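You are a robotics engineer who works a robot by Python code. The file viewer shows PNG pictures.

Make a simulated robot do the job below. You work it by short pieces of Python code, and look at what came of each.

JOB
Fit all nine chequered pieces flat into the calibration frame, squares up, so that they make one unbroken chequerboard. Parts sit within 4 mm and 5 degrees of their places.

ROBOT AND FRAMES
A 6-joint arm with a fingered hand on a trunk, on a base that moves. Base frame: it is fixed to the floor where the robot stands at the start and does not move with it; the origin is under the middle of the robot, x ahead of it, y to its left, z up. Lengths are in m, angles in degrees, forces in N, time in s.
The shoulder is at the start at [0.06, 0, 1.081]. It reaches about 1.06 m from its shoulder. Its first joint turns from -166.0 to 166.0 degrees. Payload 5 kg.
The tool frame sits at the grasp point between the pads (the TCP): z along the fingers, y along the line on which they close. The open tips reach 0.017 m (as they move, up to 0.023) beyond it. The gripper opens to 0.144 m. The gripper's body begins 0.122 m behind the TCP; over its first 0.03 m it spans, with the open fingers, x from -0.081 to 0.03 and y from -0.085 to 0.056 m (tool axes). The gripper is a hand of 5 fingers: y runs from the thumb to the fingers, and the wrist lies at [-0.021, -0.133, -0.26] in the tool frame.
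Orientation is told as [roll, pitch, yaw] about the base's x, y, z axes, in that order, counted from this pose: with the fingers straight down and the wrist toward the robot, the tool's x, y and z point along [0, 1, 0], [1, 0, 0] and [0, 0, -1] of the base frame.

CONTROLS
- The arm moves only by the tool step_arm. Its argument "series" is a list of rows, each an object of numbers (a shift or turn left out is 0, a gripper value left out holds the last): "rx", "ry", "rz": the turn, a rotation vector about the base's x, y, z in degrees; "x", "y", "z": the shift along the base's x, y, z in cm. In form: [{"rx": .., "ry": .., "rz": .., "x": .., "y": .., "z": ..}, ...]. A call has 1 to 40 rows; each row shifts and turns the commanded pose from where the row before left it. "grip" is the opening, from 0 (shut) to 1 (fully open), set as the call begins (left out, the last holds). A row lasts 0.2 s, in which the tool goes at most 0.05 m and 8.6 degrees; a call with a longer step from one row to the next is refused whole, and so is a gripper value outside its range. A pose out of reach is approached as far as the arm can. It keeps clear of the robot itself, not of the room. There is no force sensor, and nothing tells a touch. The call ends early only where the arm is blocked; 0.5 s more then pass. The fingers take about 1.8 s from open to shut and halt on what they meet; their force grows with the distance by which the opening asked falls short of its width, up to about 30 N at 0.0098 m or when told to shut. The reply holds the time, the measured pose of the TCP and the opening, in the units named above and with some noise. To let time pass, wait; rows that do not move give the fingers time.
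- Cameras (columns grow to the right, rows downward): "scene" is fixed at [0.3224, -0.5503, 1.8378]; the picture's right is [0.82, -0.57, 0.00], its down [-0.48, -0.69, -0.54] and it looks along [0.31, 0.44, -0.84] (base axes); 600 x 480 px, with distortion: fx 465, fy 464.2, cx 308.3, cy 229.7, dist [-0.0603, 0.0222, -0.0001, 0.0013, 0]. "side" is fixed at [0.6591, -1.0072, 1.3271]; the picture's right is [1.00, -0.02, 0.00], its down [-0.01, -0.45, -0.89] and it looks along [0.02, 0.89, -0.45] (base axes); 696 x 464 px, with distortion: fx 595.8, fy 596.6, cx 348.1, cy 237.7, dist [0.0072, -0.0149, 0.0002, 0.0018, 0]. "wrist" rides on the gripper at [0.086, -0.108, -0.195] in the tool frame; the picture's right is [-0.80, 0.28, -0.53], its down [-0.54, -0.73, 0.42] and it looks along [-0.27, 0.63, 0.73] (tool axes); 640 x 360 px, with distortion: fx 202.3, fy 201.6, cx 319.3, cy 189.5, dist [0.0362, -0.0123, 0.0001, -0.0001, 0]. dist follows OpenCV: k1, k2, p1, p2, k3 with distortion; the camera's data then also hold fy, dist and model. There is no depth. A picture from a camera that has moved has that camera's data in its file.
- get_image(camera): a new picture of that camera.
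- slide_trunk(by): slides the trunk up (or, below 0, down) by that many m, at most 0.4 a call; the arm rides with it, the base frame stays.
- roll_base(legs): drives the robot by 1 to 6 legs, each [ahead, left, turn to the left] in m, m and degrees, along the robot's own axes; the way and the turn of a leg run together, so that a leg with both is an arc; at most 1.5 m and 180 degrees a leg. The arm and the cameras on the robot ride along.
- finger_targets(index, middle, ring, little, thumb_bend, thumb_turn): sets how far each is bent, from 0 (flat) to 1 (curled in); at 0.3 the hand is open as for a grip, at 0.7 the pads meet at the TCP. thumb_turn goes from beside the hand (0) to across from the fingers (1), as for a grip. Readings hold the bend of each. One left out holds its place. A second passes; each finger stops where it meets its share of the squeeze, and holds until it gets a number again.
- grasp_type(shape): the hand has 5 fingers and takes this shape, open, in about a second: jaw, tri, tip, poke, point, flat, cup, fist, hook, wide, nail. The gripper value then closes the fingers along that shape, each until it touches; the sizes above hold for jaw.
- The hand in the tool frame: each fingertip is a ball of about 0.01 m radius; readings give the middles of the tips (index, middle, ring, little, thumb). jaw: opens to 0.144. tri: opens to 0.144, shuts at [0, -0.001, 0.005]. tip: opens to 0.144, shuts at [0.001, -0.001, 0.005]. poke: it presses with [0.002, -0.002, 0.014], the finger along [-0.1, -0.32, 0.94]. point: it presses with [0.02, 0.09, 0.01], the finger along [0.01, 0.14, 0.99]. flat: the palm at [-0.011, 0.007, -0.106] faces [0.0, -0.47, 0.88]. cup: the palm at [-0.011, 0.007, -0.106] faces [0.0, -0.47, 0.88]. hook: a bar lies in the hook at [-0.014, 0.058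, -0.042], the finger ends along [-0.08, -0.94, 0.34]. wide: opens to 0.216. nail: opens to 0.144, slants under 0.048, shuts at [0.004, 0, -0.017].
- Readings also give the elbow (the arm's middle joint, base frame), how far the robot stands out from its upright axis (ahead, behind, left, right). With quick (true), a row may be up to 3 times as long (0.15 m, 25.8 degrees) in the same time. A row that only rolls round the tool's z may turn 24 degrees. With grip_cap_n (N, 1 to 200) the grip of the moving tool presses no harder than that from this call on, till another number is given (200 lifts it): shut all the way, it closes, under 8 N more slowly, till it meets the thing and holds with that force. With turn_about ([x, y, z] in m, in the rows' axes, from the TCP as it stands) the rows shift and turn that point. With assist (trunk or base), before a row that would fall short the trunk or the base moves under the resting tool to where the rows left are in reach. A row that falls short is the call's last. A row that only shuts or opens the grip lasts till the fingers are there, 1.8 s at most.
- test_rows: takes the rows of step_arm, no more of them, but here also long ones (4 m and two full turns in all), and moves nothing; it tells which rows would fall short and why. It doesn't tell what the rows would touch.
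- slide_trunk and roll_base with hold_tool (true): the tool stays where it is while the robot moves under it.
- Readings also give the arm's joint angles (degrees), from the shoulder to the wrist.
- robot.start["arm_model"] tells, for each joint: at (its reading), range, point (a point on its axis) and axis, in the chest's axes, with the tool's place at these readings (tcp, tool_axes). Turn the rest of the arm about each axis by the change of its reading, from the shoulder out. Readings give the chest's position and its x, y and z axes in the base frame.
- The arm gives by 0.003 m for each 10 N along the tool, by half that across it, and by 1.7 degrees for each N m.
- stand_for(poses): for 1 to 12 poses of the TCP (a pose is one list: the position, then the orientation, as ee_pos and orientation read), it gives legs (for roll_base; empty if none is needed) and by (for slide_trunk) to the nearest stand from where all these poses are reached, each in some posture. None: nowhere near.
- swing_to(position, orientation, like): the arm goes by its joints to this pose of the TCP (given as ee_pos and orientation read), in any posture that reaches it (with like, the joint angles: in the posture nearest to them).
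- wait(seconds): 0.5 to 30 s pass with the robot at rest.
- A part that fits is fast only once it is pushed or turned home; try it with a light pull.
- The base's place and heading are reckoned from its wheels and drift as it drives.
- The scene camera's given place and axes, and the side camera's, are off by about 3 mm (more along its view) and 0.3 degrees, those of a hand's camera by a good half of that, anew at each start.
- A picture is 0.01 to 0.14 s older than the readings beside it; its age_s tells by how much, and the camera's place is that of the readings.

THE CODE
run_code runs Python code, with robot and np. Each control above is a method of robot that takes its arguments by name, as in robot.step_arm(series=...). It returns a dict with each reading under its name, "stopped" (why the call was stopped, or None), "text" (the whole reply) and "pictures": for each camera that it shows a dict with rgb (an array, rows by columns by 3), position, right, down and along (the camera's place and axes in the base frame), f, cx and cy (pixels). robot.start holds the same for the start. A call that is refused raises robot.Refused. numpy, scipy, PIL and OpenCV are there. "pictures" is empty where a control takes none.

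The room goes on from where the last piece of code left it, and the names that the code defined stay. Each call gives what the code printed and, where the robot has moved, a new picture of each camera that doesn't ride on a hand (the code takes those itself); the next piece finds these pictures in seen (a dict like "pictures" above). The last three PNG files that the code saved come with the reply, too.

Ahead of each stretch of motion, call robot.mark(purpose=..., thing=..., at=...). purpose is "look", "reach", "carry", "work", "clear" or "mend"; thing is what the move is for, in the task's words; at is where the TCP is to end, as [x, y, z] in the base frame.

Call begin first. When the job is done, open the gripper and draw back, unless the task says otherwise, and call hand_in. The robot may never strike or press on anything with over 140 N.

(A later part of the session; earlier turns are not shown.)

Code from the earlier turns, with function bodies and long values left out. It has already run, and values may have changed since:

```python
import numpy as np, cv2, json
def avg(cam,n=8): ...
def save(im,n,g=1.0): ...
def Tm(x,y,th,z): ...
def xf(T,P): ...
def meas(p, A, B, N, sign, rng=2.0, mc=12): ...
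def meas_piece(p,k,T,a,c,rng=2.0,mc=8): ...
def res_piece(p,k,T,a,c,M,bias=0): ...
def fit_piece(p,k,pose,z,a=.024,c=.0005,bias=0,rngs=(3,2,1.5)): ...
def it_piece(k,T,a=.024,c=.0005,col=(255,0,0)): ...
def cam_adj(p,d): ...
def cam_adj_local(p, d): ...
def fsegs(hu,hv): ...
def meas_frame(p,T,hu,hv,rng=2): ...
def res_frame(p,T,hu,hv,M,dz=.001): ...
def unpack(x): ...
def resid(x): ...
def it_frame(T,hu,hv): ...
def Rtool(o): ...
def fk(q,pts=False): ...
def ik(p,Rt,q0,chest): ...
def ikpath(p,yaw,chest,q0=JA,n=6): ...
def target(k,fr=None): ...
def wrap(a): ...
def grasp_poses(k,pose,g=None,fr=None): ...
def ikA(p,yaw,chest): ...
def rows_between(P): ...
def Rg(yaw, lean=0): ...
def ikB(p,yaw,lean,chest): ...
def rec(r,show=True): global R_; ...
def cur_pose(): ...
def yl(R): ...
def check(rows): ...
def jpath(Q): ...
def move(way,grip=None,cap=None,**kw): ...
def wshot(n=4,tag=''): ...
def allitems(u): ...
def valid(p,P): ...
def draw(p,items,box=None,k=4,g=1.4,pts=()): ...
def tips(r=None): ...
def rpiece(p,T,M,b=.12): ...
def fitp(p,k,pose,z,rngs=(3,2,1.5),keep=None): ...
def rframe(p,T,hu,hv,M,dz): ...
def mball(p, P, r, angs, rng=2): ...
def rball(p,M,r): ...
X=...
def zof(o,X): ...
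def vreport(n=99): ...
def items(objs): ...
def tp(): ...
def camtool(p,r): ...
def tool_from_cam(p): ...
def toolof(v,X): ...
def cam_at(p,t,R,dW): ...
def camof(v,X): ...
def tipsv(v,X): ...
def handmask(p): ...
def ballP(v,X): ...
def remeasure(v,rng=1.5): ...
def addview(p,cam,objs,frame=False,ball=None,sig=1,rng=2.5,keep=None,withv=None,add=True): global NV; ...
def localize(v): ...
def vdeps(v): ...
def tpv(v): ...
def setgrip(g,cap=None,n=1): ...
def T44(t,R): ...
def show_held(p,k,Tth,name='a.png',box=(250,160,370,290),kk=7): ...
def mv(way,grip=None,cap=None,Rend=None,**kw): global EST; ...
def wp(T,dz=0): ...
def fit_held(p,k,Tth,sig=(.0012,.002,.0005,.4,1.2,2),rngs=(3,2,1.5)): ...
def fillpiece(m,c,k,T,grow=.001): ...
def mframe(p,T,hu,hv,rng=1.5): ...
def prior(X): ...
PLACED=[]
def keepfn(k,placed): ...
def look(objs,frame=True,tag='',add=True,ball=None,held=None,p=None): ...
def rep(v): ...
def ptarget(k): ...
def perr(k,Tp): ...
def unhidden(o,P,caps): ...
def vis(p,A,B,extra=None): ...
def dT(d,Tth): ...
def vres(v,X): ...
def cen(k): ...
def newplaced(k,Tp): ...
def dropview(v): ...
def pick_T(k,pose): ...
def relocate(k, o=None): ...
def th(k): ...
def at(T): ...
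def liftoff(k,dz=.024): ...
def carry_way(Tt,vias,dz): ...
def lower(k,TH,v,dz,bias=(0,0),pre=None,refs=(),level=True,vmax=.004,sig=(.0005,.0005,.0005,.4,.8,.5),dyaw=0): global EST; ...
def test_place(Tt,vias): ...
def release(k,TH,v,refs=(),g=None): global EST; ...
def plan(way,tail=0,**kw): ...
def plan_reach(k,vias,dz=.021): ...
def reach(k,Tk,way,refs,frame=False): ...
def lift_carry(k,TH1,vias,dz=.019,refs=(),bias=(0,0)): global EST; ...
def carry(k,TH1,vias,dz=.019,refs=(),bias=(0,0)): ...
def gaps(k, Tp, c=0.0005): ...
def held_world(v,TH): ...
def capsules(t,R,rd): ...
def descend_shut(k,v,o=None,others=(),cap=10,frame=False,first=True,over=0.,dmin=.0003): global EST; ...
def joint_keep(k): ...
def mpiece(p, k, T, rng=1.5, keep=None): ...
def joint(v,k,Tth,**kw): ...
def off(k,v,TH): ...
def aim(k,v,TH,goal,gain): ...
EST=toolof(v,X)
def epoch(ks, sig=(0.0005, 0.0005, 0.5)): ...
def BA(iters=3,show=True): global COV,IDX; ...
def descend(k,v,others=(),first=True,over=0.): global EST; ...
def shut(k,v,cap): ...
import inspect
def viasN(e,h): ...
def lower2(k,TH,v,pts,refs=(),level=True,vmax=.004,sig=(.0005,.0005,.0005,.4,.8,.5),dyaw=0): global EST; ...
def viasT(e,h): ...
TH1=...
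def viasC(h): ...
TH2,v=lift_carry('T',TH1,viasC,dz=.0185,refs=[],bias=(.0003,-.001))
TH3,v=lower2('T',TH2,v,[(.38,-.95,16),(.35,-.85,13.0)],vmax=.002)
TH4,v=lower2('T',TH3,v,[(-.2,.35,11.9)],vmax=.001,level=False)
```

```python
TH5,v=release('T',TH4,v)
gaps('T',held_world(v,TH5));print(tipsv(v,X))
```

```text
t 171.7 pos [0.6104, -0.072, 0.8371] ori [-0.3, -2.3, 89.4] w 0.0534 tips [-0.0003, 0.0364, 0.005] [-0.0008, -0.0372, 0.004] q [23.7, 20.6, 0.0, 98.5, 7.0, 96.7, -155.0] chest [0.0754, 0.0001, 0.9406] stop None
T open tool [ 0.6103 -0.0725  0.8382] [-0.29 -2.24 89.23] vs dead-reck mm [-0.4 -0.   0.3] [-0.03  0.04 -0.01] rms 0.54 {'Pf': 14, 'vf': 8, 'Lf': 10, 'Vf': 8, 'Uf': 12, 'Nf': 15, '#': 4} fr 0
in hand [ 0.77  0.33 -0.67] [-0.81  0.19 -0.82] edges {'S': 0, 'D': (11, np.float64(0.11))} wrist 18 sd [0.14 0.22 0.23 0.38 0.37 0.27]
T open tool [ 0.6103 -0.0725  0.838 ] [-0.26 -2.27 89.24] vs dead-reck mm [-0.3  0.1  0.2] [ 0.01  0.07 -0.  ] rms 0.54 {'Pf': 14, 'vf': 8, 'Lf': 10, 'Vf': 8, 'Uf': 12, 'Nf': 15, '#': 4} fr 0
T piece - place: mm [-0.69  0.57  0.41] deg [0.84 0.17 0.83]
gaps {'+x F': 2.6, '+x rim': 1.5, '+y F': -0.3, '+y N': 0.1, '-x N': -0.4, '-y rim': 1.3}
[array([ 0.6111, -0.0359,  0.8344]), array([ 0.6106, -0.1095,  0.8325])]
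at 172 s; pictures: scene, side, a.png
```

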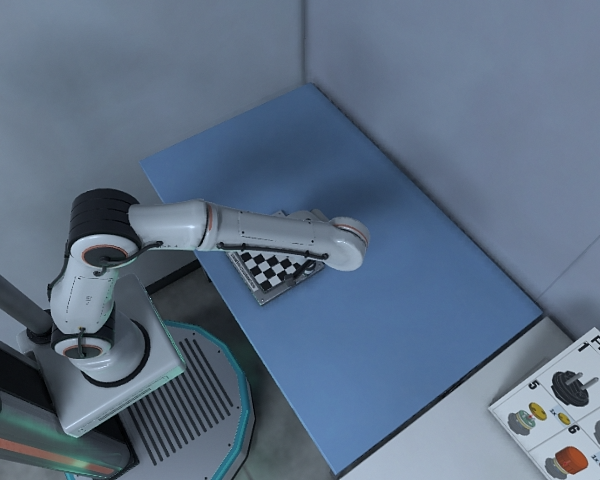

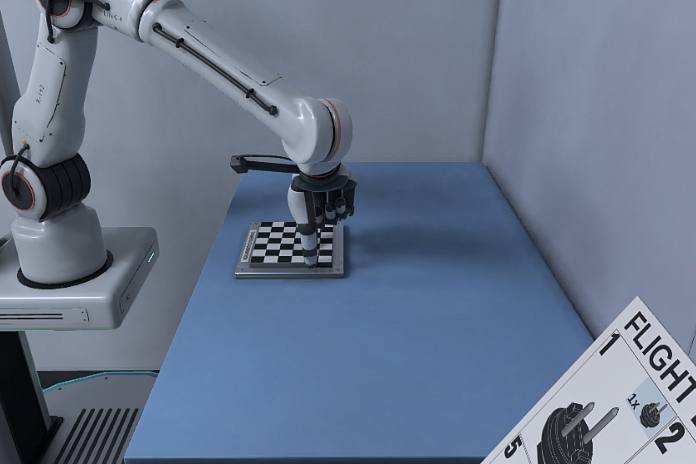

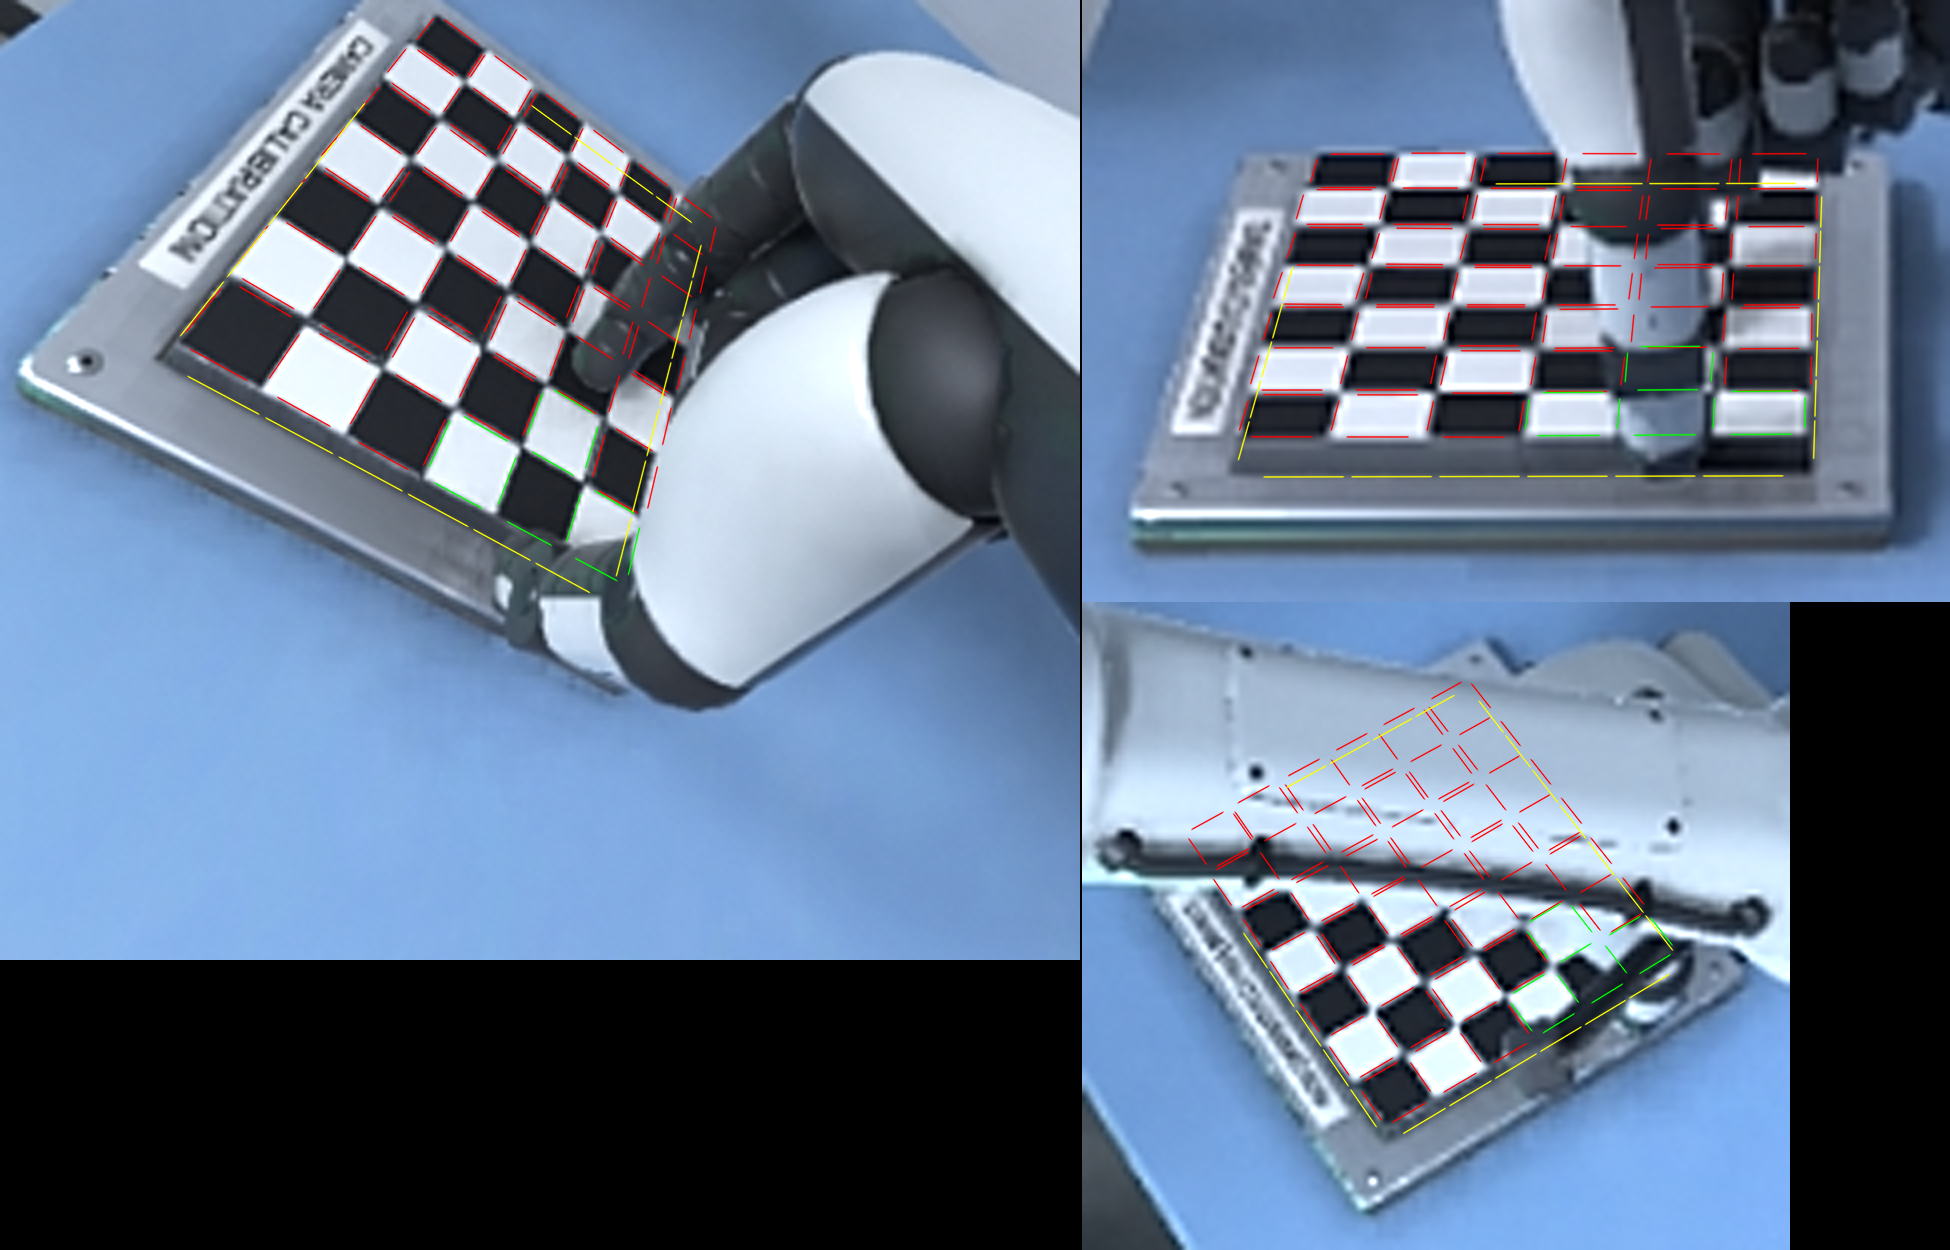

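```python
newplaced('T',T44(*EST)@TH5); PLACED.append('Tf')
liftoff('T',.024)
e=np.array(wp(T44(*EST)));fin=[.60,.11,.99,e[3],e[4]]
robot.mark(purpose='clear',thing='chequered pieces in the calibration frame',at=fin[:3])
mv([[e[0]-.002,e[1]+.025,.925,e[3],e[4]],fin],Rend=EST[1],grip=1.0)
Sx=avg('scene',5);Dx=avg('side',5)
a=draw(cam_adj(Sx,X['dS']),[],(214,204,332,312),7,1.5)
b=draw(cam_adj(Dx,X['dD']),[],(226,205,354,290),8,1.5)
im=np.zeros((760,a.shape[1]+b.shape[1]+4,3),np.uint8);im[:a.shape[0],:a.shape[1]]=a;im[:b.shape[0],a.shape[1]+4:]=b;save(im,'a.png')
```

```text
t 172.8 pos [0.6106, -0.0724, 0.8628] ori [-0.3, -2.3, 89.4] w 0.054 tips [-0.0003, 0.0364, 0.005] [-0.0008, -0.0372, 0.004] q [23.6, 19.1, 0.0, 96.9, 5.4, 99.9, -154.6] chest [0.0754, 0.0001, 0.9406] stop None
t 175.0 pos [0.601, 0.1098, 0.9879] ori [-0.2, -2.2, 89.4] w 0.139 tips [-0.0004, 0.0817, 0.0042] [0.0003, -0.0833, 0.0032] q [3.9, 5.8, 0.0, 95.8, 8.9, 99.6, -130.7] chest [0.0753, 0.0006, 0.9406] stop None
at 175 s; pictures: scene, side, a.png
```

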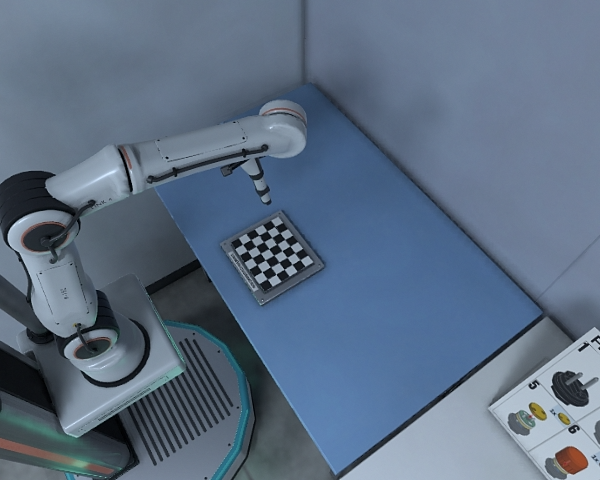

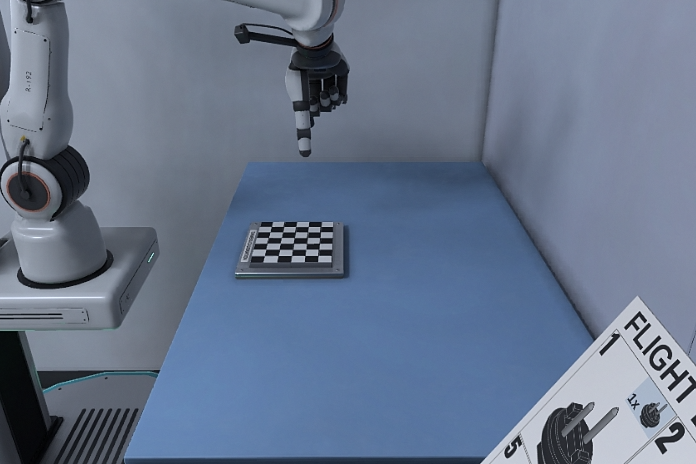

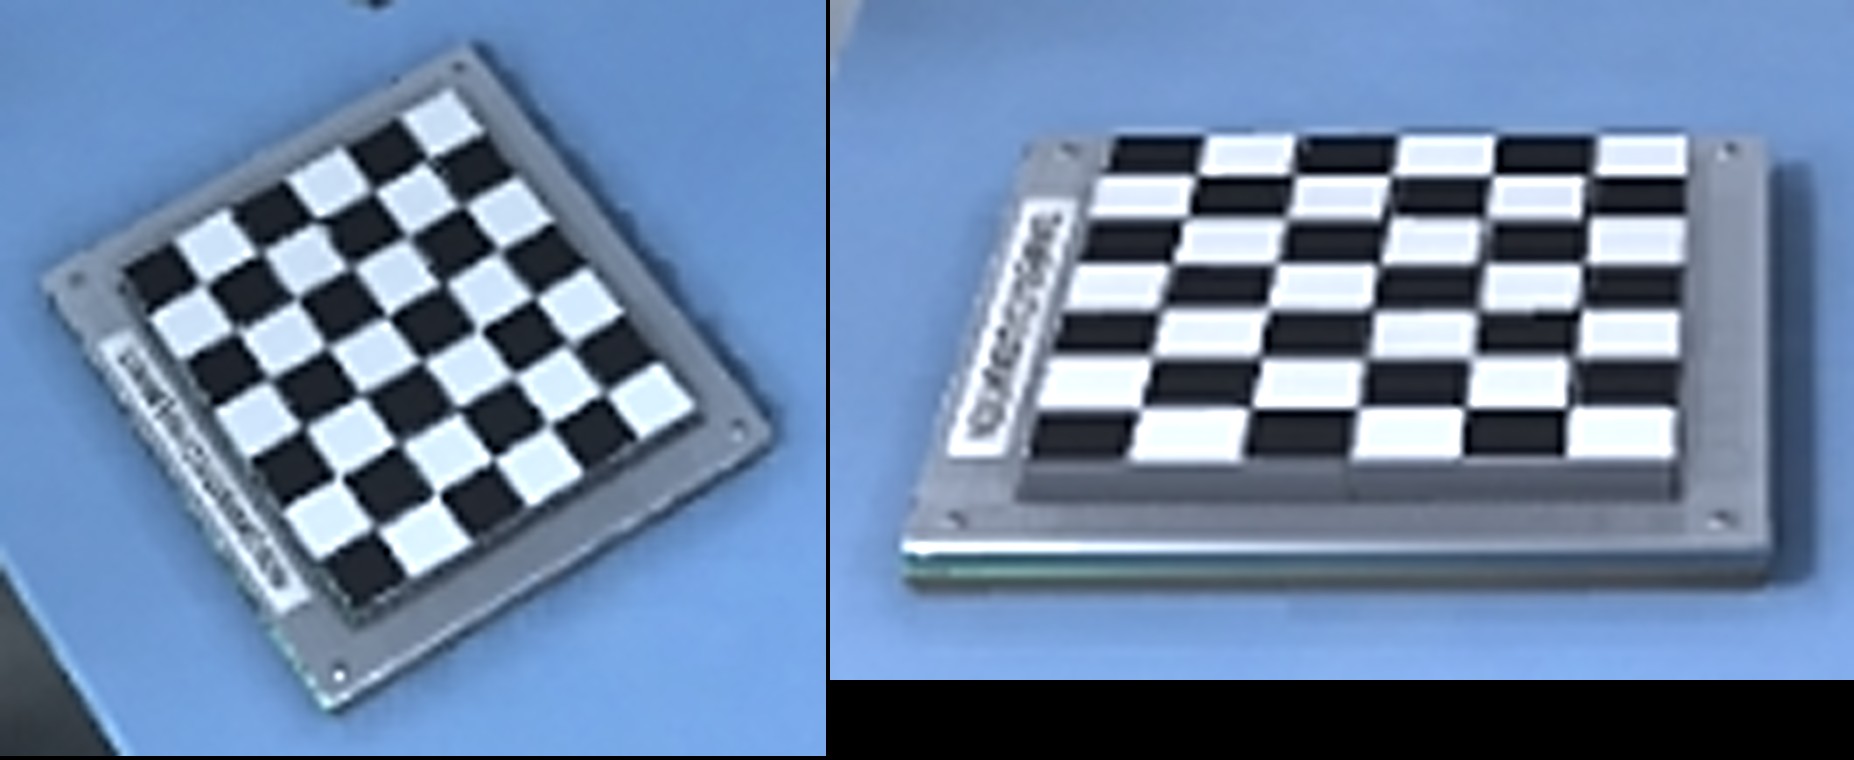

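```python
epoch('PvLVFYUNT',sig=(.002,.002,2))
for n,p in(('S',Sx),('D',Dx)):
    addview(p,n,list(PLACED)+['#'],keep={o:keepfn(o[0],list(PLACED)) for o in PLACED+['#']})
BA(2,False)
for o in PLACED: perr(o[0],Tm(*X[o],X['zb'][0]))
import cv2
from scipy.optimize import least_squares
cs,cd=cam_adj(Sx,X['dS']),cam_adj(Dx,X['dD'])
pj=[n for n in('proj','project','prj') if n in globals()];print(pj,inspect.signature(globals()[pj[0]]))
PJ=globals()[pj[0]]
Tf=Tm(*X['fr'][:3],X['zb'][0])
G=np.array([xf(Tf,np.array([(i+.5-3)*.024,(j+.5-2.5)*.024,0])) for j in range(5) for i in range(6)])
def corners(p,c):
    g=cv2.resize(np.asarray(p['rgb'],np.float32).mean(2),None,fx=4,fy=4,interpolation=cv2.INTER_CUBIC)
    u=((np.asarray(PJ(c,G))+.5)*4-.5).astype(np.float32).reshape(-1,1,2)
    return (cv2.cornerSubPix(g,u.copy(),(11,11),(-1,-1),(3,50,.001)).reshape(-1,2)+.5)/4-.5
us,ud=corners(Sx,cs),corners(Dx,cd)
P=np.array([least_squares(lambda q:np.r_[np.ravel(PJ(cs,q[None]))-a,np.ravel(PJ(cd,q[None]))-b],g).x for g,a,b in zip(G,us,ud)])
print('corner dz mm\n',((P-G)[:,2]*1000).reshape(5,6).round(1));print('max xy mm',np.abs((P-G)[:,:2]*1000).max().round(1))
w=wshot(3,'final');save(cv2.resize(np.asarray(w['rgb']).astype(np.uint8),None,fx=2,fy=2,interpolation=cv2.INTER_CUBIC),'b.png')
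```

```text
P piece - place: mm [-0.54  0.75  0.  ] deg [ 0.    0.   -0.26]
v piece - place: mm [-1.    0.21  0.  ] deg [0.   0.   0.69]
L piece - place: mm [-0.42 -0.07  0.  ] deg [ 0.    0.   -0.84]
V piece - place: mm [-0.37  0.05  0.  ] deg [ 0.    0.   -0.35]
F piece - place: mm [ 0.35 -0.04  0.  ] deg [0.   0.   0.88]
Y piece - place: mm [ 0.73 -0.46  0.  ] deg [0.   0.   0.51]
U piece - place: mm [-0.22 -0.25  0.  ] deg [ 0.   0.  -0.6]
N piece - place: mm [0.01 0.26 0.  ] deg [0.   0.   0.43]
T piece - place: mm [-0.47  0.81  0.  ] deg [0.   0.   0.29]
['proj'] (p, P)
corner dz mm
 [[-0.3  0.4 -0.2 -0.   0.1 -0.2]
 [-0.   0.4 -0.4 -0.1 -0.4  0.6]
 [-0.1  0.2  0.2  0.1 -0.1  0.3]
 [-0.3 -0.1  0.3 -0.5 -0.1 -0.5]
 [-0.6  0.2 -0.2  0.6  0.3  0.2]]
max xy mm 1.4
at 175 s; pictures: b.png
```

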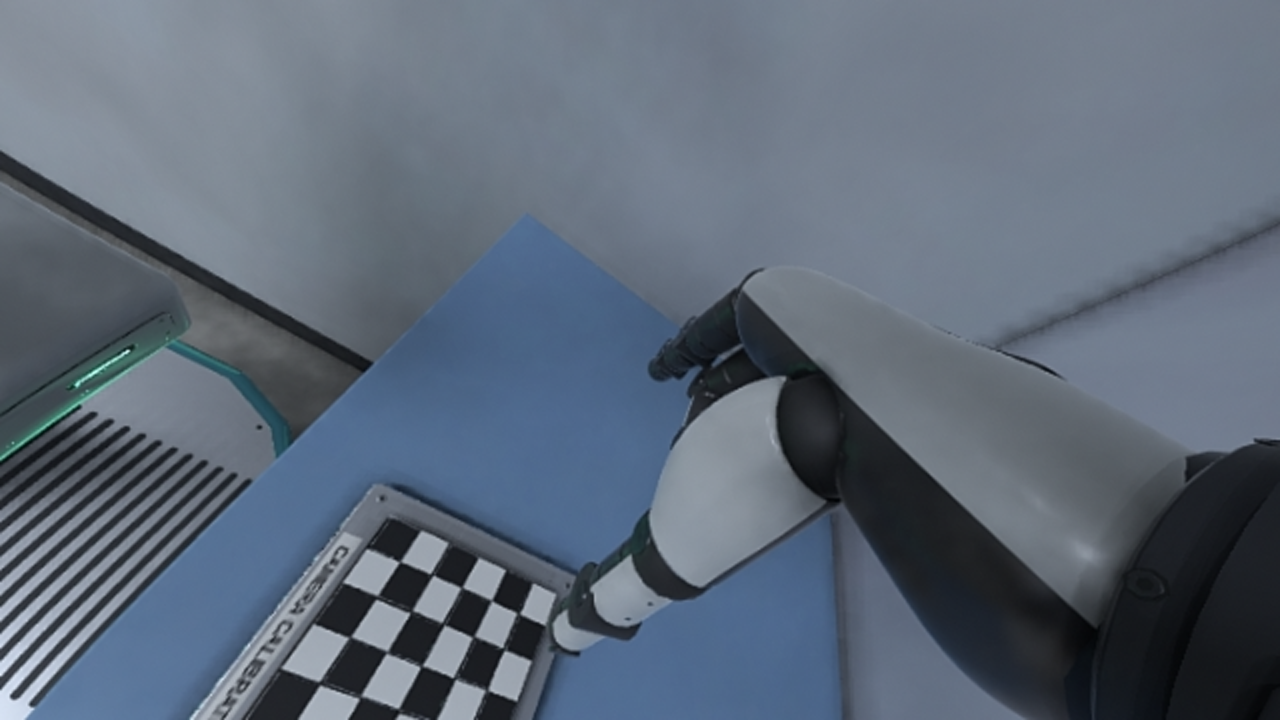

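Request:
hand_in()

```text
Handed in.
```

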